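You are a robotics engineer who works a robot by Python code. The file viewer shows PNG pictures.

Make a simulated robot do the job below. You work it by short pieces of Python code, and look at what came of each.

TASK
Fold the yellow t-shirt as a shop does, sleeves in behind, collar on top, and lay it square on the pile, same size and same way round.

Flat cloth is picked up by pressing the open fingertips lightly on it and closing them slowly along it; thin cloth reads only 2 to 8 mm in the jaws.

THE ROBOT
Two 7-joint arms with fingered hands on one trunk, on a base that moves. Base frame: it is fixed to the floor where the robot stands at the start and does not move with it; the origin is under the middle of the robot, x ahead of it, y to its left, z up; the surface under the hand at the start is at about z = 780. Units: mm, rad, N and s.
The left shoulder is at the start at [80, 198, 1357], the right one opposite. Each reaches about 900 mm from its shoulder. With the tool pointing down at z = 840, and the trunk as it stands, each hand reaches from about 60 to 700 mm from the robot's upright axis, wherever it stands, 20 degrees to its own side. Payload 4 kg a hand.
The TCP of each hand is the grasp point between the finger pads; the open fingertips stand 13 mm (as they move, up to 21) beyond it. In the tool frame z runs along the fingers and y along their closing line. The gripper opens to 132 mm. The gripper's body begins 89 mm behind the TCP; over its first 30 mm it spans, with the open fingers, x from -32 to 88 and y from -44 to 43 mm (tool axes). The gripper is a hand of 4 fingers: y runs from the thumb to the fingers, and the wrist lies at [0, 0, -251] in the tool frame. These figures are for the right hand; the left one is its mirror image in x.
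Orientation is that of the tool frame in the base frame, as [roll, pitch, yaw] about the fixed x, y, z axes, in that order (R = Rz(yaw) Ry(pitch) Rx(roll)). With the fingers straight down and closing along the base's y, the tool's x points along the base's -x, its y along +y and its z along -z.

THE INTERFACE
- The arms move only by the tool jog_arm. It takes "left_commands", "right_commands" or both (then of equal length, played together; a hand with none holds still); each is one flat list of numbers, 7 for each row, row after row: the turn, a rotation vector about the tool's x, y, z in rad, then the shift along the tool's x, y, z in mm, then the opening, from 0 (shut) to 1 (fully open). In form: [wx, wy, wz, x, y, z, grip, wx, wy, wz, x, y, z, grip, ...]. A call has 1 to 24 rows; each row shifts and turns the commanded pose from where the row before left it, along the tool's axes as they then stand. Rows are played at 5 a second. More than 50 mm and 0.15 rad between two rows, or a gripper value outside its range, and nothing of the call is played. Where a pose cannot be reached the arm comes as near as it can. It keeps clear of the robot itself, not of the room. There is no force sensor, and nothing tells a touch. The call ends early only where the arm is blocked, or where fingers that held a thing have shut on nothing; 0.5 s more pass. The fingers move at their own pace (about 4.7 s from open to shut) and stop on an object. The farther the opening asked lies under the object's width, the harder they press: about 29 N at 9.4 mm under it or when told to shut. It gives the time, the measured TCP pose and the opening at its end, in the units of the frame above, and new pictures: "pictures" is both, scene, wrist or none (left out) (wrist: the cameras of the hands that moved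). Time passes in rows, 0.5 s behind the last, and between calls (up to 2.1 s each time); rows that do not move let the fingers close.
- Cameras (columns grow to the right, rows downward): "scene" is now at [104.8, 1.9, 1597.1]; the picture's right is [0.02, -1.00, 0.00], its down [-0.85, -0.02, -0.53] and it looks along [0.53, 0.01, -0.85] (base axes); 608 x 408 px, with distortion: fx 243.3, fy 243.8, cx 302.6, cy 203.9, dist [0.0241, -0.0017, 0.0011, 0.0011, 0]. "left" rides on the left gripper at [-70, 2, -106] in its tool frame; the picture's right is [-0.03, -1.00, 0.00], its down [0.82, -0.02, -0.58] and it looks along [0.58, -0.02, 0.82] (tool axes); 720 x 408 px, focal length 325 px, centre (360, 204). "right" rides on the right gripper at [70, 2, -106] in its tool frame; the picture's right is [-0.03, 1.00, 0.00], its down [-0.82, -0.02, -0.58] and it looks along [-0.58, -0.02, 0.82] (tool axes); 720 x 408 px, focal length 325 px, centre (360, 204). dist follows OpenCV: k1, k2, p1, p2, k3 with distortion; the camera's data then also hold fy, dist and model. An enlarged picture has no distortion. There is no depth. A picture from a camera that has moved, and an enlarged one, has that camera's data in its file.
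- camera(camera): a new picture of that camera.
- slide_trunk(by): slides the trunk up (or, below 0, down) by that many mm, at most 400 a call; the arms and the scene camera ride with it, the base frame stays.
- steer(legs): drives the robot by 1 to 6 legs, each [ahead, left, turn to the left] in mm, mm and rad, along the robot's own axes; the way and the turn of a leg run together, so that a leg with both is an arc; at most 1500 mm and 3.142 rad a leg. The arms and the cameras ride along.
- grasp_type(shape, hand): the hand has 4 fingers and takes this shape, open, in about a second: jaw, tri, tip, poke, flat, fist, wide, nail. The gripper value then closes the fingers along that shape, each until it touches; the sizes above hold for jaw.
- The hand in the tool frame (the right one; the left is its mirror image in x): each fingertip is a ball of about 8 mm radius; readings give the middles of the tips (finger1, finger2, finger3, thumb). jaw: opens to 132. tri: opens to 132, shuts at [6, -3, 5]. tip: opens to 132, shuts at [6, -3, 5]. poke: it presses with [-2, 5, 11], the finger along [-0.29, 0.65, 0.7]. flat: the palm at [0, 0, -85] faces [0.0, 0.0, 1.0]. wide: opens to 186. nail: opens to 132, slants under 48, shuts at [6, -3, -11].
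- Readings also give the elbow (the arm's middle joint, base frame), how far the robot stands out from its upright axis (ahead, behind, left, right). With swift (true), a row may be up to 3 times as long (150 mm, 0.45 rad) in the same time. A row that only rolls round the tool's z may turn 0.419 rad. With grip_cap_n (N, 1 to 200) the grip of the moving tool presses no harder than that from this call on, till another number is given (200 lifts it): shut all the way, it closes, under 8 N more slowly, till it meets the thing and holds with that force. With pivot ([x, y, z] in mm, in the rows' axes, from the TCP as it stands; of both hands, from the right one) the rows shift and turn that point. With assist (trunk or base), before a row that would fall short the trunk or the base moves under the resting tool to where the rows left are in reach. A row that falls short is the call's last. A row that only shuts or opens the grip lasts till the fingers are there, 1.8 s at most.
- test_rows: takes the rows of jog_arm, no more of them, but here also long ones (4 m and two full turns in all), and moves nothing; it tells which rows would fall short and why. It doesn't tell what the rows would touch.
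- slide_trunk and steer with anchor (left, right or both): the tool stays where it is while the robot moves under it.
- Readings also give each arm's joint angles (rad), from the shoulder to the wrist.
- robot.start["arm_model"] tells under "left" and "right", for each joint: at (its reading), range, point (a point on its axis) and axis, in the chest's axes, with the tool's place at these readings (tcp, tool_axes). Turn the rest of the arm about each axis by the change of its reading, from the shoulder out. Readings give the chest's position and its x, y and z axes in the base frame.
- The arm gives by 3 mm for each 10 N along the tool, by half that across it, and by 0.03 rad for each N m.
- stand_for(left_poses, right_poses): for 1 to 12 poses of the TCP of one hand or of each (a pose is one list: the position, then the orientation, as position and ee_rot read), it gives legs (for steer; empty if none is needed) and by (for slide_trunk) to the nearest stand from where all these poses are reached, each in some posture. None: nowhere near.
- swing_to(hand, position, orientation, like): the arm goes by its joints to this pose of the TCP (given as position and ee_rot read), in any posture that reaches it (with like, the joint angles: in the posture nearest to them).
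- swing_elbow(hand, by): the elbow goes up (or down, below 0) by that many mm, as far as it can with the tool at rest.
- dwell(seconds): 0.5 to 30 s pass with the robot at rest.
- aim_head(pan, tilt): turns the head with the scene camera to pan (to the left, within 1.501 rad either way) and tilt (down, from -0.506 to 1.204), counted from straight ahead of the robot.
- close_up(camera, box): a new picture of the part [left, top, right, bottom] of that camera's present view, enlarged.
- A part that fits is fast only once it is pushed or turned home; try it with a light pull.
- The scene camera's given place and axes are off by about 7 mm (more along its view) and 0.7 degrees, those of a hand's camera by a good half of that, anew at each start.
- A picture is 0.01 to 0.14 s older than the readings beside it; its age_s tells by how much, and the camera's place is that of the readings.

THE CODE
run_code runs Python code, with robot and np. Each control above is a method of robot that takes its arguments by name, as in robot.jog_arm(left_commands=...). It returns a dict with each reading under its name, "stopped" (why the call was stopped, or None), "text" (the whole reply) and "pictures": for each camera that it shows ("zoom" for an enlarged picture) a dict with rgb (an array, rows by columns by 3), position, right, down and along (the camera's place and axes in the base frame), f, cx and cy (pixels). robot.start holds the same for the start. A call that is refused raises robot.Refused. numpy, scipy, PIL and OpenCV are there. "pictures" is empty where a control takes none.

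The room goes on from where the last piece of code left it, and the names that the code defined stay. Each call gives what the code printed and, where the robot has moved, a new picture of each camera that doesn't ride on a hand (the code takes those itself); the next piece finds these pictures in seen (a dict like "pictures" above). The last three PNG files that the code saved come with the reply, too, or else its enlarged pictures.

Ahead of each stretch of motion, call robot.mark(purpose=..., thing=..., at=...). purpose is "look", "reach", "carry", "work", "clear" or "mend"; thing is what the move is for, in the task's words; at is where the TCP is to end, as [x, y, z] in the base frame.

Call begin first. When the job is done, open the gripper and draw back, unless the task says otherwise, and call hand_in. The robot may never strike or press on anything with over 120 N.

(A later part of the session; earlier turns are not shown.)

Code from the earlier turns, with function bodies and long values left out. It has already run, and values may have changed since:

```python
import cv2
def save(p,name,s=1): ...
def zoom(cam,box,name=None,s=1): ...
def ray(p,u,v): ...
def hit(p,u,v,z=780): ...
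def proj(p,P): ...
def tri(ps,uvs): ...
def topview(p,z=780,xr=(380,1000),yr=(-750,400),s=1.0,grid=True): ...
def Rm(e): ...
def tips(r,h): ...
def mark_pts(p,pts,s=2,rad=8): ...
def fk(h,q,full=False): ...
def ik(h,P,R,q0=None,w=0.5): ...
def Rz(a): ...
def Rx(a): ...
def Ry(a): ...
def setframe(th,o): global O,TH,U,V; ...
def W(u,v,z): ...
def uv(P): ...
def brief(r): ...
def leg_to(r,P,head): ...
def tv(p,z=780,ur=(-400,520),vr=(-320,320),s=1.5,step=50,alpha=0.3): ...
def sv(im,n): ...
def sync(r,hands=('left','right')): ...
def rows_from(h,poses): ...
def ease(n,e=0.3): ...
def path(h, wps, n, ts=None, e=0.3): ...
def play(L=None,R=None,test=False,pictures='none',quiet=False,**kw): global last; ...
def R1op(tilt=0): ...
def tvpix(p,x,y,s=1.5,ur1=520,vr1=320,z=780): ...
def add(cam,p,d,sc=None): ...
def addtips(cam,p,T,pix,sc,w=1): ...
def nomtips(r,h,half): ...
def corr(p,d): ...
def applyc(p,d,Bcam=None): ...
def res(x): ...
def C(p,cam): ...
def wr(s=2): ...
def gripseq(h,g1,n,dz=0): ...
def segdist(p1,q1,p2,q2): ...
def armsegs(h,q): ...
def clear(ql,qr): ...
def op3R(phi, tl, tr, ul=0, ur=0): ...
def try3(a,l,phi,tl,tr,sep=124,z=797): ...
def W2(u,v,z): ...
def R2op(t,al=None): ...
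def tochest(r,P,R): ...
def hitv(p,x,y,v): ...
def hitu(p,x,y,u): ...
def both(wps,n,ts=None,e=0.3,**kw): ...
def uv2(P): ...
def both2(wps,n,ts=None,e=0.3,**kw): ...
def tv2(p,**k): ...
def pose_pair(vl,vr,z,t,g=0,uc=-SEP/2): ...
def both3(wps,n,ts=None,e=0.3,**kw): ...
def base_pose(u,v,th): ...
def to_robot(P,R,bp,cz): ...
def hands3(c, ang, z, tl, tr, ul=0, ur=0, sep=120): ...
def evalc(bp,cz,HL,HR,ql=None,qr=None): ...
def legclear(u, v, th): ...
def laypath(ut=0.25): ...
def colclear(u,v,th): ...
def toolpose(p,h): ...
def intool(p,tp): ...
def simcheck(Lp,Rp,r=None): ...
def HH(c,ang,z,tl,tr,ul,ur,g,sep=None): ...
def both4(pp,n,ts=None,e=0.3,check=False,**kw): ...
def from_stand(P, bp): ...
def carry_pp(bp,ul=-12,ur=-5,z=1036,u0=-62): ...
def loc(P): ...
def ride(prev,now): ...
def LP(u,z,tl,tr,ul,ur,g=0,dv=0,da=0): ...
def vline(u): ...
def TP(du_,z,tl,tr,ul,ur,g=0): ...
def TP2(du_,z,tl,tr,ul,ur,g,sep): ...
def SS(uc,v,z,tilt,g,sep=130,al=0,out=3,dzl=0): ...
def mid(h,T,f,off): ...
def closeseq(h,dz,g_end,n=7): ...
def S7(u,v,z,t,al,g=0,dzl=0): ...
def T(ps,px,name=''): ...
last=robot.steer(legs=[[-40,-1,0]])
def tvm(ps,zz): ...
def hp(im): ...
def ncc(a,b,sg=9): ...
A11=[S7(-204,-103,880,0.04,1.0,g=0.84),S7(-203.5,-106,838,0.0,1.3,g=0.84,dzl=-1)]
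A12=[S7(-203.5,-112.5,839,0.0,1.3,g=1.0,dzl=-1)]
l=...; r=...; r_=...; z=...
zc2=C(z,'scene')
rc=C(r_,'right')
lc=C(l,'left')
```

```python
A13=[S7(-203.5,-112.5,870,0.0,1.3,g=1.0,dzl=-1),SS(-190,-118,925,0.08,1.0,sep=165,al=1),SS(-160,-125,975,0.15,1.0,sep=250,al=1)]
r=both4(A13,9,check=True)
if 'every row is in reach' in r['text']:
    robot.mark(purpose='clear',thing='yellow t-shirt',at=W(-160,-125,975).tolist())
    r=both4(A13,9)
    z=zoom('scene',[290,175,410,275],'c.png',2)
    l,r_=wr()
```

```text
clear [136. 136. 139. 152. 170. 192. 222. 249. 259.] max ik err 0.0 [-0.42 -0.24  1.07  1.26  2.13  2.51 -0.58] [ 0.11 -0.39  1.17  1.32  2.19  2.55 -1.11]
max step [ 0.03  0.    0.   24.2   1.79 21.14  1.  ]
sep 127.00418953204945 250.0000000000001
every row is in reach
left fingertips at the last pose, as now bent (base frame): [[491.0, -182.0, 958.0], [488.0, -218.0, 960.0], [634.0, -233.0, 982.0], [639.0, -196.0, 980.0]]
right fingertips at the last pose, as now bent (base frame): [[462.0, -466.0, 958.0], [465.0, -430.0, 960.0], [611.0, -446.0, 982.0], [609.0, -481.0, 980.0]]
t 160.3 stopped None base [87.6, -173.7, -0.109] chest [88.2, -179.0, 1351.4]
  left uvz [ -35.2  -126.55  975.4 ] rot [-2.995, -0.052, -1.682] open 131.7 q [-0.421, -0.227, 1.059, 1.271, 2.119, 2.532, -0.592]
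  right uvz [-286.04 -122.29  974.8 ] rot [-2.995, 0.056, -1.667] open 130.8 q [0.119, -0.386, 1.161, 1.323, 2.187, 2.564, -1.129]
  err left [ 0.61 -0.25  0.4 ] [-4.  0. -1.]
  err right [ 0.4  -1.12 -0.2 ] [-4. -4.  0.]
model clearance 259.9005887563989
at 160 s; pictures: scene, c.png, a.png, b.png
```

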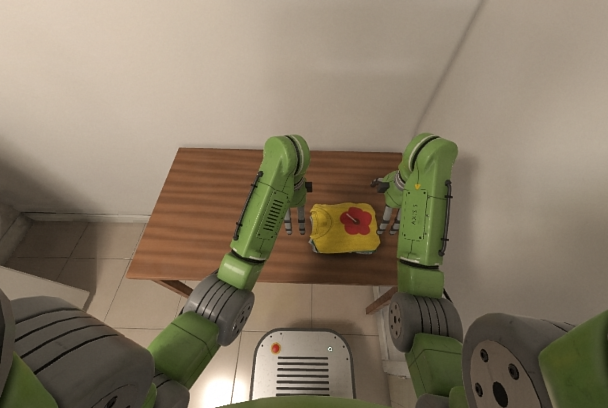

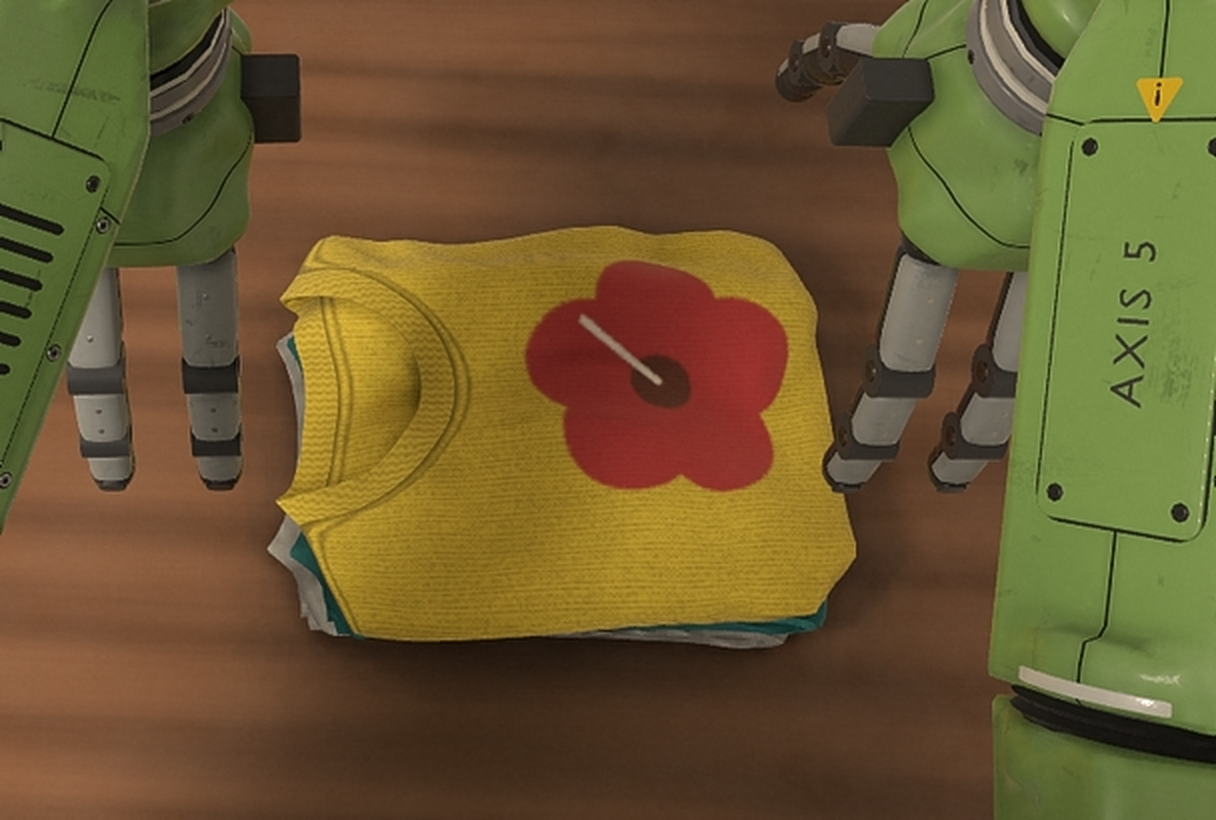

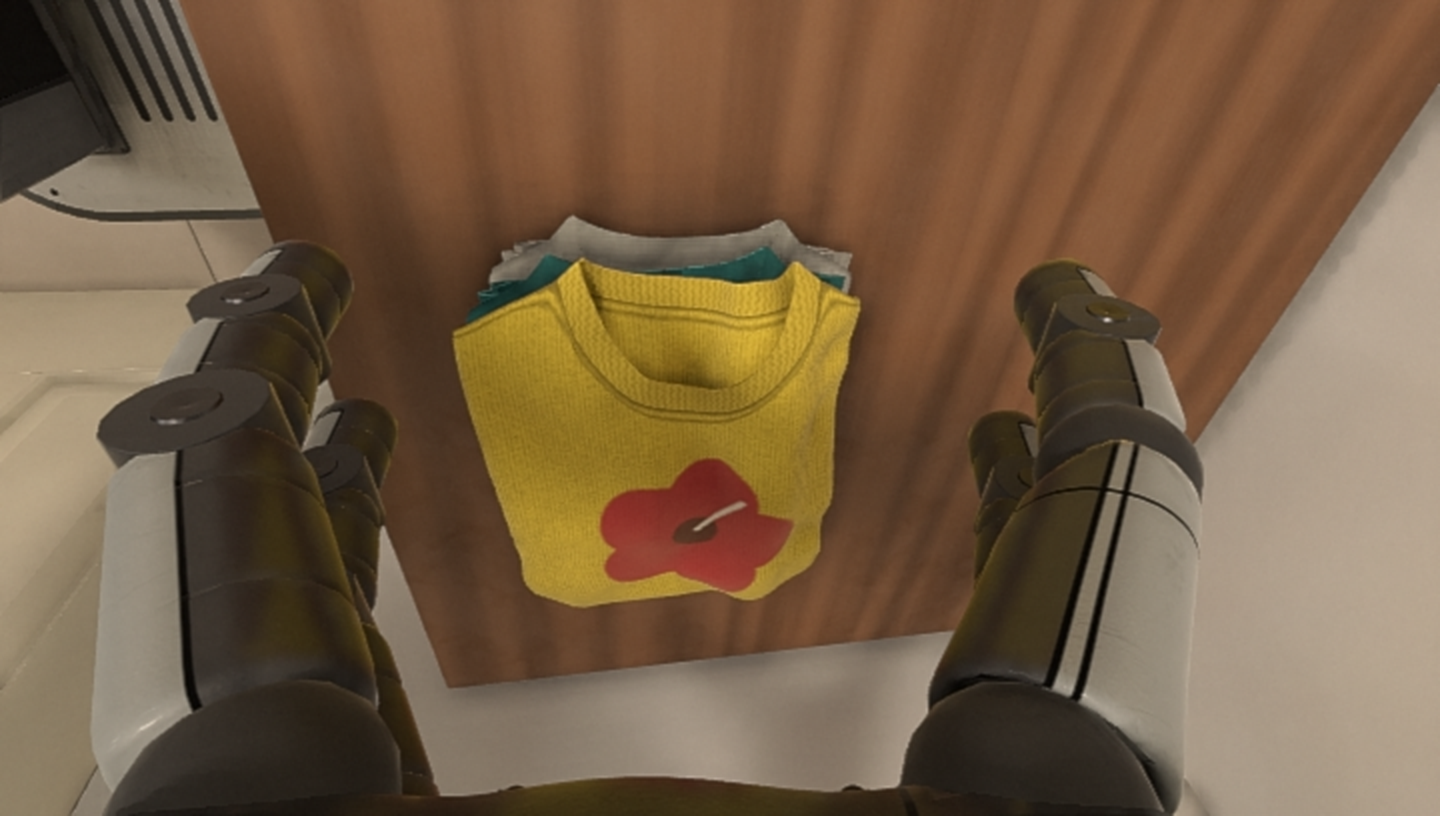

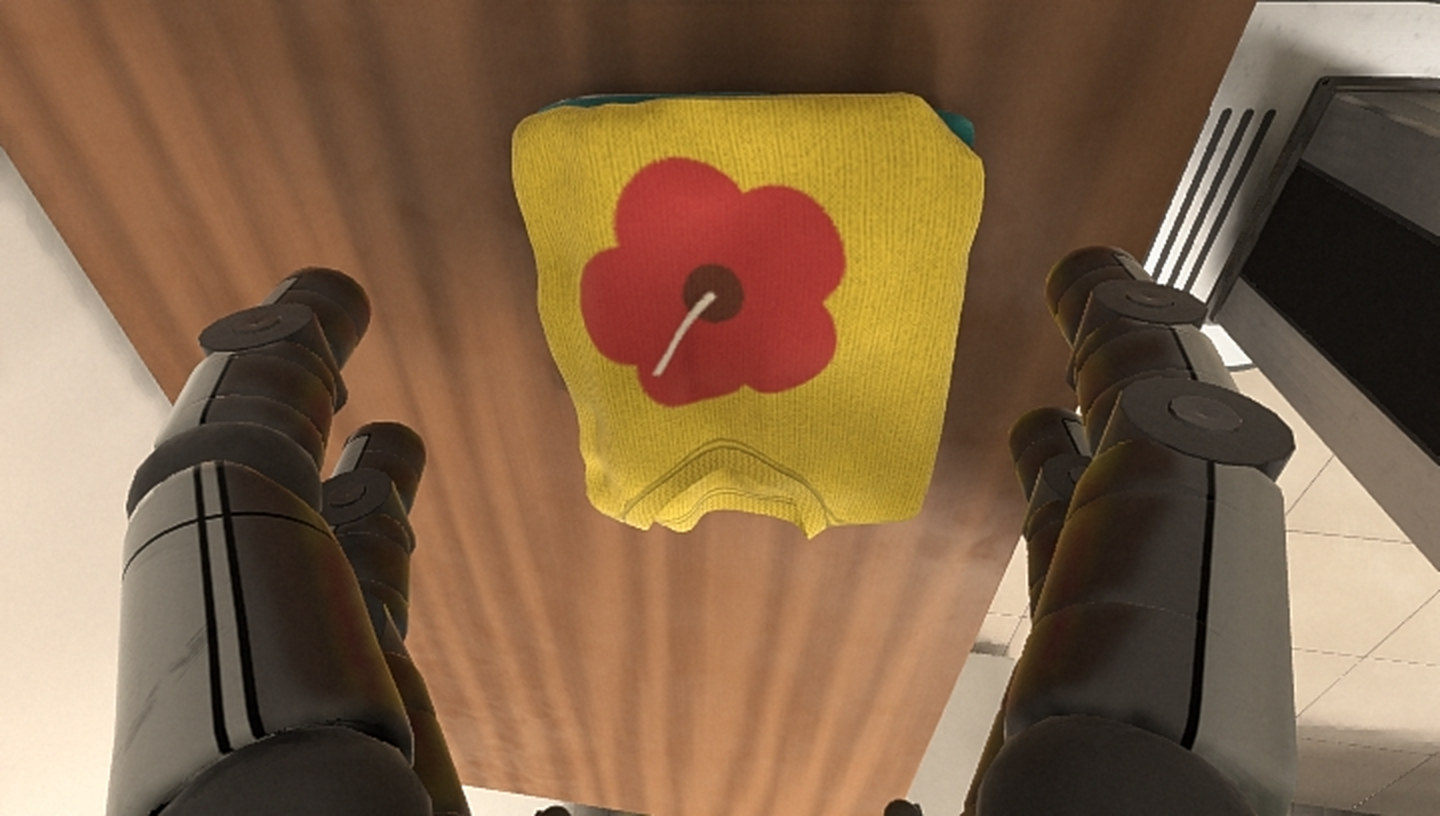

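```python
zc2=C(z,'scene'); rc=C(r_,'right'); lc=C(l,'left')
T([zc2,rc,lc],[(583,318),(657,373),(744,505)],'stamen tip')
T([zc2,rc,lc],[(660,381),(713,293),(696,530)],'flower centre')
T([zc2,rc,lc],[(595,298),(637,365),(759,514)],'notch far-left')
T([zc2,rc],[(714,297),(617,246)],'notch far-right')
T([zc2,rc,lc],[(682,474),(824,303),(616,549)],'notch near')
T([zc2,rc,lc],[(276,502),(811,540),(581,258)],'near collar tip')
T([zc2,lc],[(280,299),(795,261)],'far collar tip')
T([zc2,lc],[(355,635),(453,333)],'near shoulder')
T([zc2,lc],[(326,238),(859,300)],'far shoulder')
T([zc2,rc],[(856,550),(912,94)],'near fold corner')
T([zc2,rc],[(782,252),(520,122)],'far fold corner')
T([zc2,lc],[(268,549),(573,215)],'grey near collar tip')
m=[]
for p in (zc2,rc,lc):
    im=tv(p,832,(-340,-50),(-240,10),2,0).astype(int); R_,G_,B_=im[...,0],im[...,1],im[...,2]
    m.append((((G_>0.66*R_)&(B_<0.45*G_)&(R_>70))|((R_>2.3*G_)&(R_>60))).astype(np.uint8))
mm=cv2.morphologyEx(m[0]&m[1]&m[2],cv2.MORPH_CLOSE,np.ones((15,15),np.uint8))
cs,_=cv2.findContours(mm,cv2.RETR_EXTERNAL,cv2.CHAIN_APPROX_NONE); c=max(cs,key=cv2.contourArea); (cx,cy),(w,h),an=cv2.minAreaRect(c)
print('centre u,v',-50-cx/2,10-cy/2,'size',w/2,h/2,'angle',an,' pile: centre (-192,-113), 225x177, 1.3 deg')
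sv(np.hstack([tv(p,832,(-340,-50),(-240,10),2,25,0.2) for p in (lc,zc2,rc)]),'a.png')
```

```text
stamen tip [-203.85  -79.83  855.75] [(np.float64(-0.7), np.float64(0.9)), (np.float64(-0.4), np.float64(-0.2)), (np.float64(0.3), np.float64(0.6))]
flower centre [-236.48 -102.06  841.94] [(np.float64(-0.8), np.float64(1.6)), (np.float64(-0.7), np.float64(-0.1)), (np.float64(0.6), np.float64(0.8))]
notch far-left [-208.97  -71.87  858.31] [(np.float64(-0.8), np.float64(1.2)), (np.float64(-0.6), np.float64(-0.2)), (np.float64(0.4), np.float64(0.7))]
notch far-right [-260.51  -67.56  855.23] [(np.float64(0.2), np.float64(0.5)), (np.float64(-0.5), np.float64(0.2))]
notch near [-239.45 -147.14  848.51] [(np.float64(-1.6), np.float64(1.4)), (np.float64(-0.8), np.float64(-0.7)), (np.float64(0.3), np.float64(1.2))]
near collar tip [ -76.83 -154.53  829.37] [(np.float64(-1.2), np.float64(0.7)), (np.float64(-1.9), np.float64(-0.4)), (np.float64(-1.9), np.float64(1.3))]
far collar tip [-77.9  -61.85 833.85] [(np.float64(-0.6), np.float64(1.2)), (np.float64(1.1), np.float64(0.8))]
near shoulder [-109.59 -209.94  828.79] [(np.float64(-0.1), np.float64(0.1)), (np.float64(0.1), np.float64(0.1))]
far shoulder [-98.25 -29.18 832.56] [(np.float64(-0.2), np.float64(0.8)), (np.float64(0.7), np.float64(0.4))]
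near fold corner [-311.92 -169.97  831.86] [(np.float64(0.1), np.float64(0.1)), (np.float64(-0.1), np.float64(0.1))]
far fold corner [-298.41  -29.69  833.52] [(np.float64(-0.3), np.float64(-1.2)), (np.float64(1.4), np.float64(-0.5))]
grey near collar tip [ -75.15 -156.78  785.82] [(np.float64(-0.5), np.float64(0.4)), (np.float64(0.4), np.float64(0.5))]
centre u,v -194.712646484375 -116.217529296875 size 184.27487182617188 227.09938049316406 angle 85.98582458496094  pile: centre (-192,-113), 225x177, 1.3 deg
at 160 s; pictures: a.png
```

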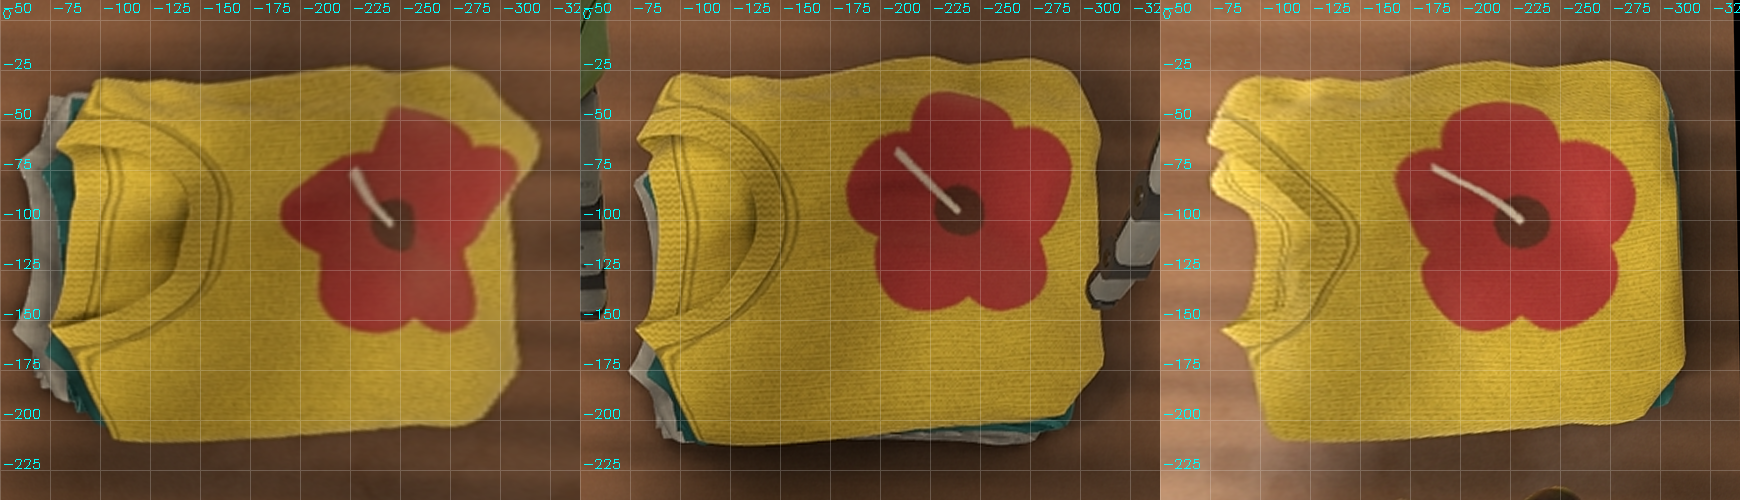

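```python
A14=[SS(-50,-195,1030,0.25,1.0,sep=290,al=0)]
r=both4(A14,6,check=True)
Rp=path('right',[A14[0][1]],6); q=last['right_joint angles']; ok=True
for b in Rp:
    q,_=ik('right',*tochest(last,b[0],b[1]),q); ok&=not(q[0]>0.05 and q[1]<-0.75)
print(ok)
if ok and 'every row is in reach' in r['text']:
    robot.mark(purpose='clear',thing='yellow t-shirt',at=W(-50,-195,1030).tolist())
    r=both4(A14,6)
    l,r_=wr(1)
    z=zoom('scene',[290,175,410,275],'c.png',2)
```

```text
clear [263. 271. 279. 288. 296. 299.] max ik err 0.0 [-0.1  -0.78  1.37  1.65  2.09  2.62 -0.98] [-0.19 -0.73  1.31  1.68  2.    2.69 -0.94]
max step [ 0.02  0.    0.   26.63 12.59 15.47  1.  ]
sep 253.53519805621127 290.0
every row is in reach
left fingertips at the last pose, as now bent (base frame): [[443.0, -44.0, 1006.0], [438.0, -79.0, 1008.0], [581.0, -97.0, 1044.0], [586.0, -60.0, 1042.0]]
right fingertips at the last pose, as now bent (base frame): [[405.0, -367.0, 1005.0], [407.0, -331.0, 1008.0], [550.0, -348.0, 1044.0], [546.0, -384.0, 1042.0]]
True
t 162.0 stopped None base [87.6, -173.7, -0.109] chest [86.8, -178.0, 1353.8]
  left uvz [  95.5  -194.56 1030.  ] rot [-2.895, -0.051, -1.707] open 131.7 q [-0.105, -0.721, 1.302, 1.679, 2.032, 2.693, -1.042]
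  right uvz [-195.64 -194.33 1030.  ] rot [-2.89, 0.047, -1.683] open 130.8 q [-0.188, -0.766, 1.354, 1.651, 2.058, 2.62, -0.885]
  err left [0.5  0.44 0.  ] [-4.  1.  1.]
  err right [ 0.59 -0.72  0.  ] [1. 4. 2.]
model clearance 300.25255419231496
at 162 s; pictures: scene, a.png, b.png, c.png
```

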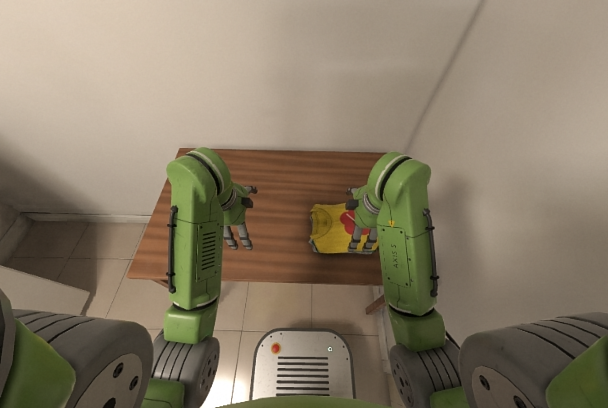

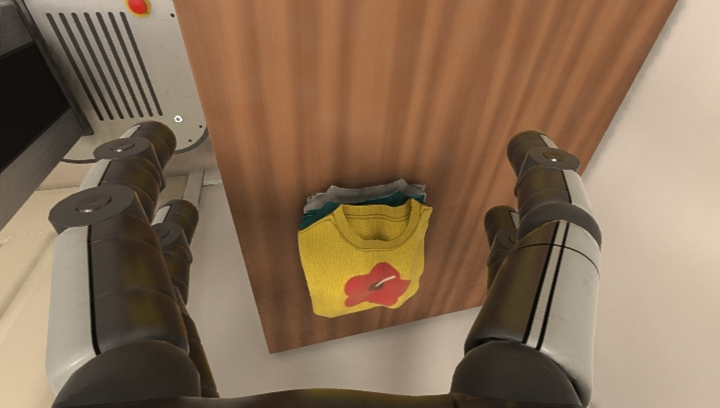

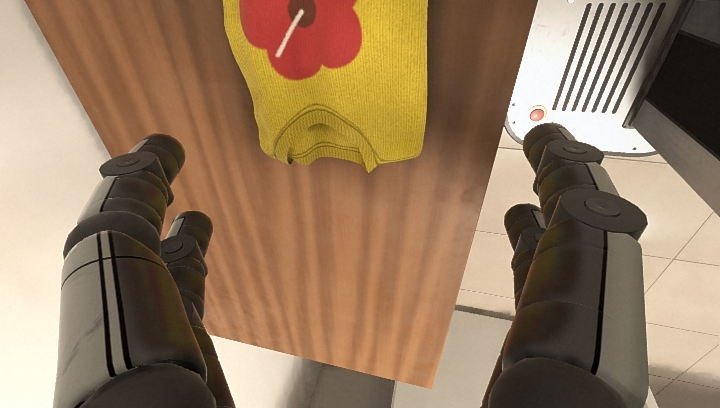

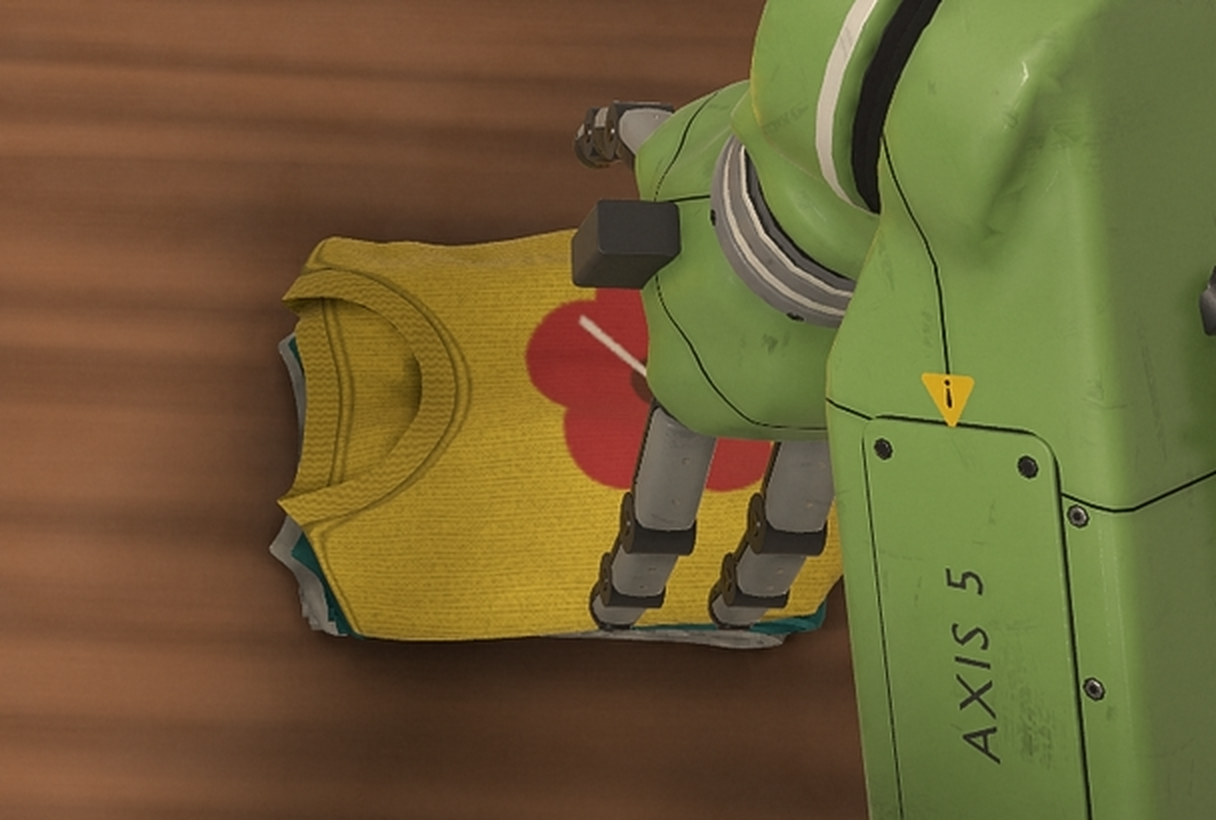

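Request:
hand_in()

```text
Handed in.
```

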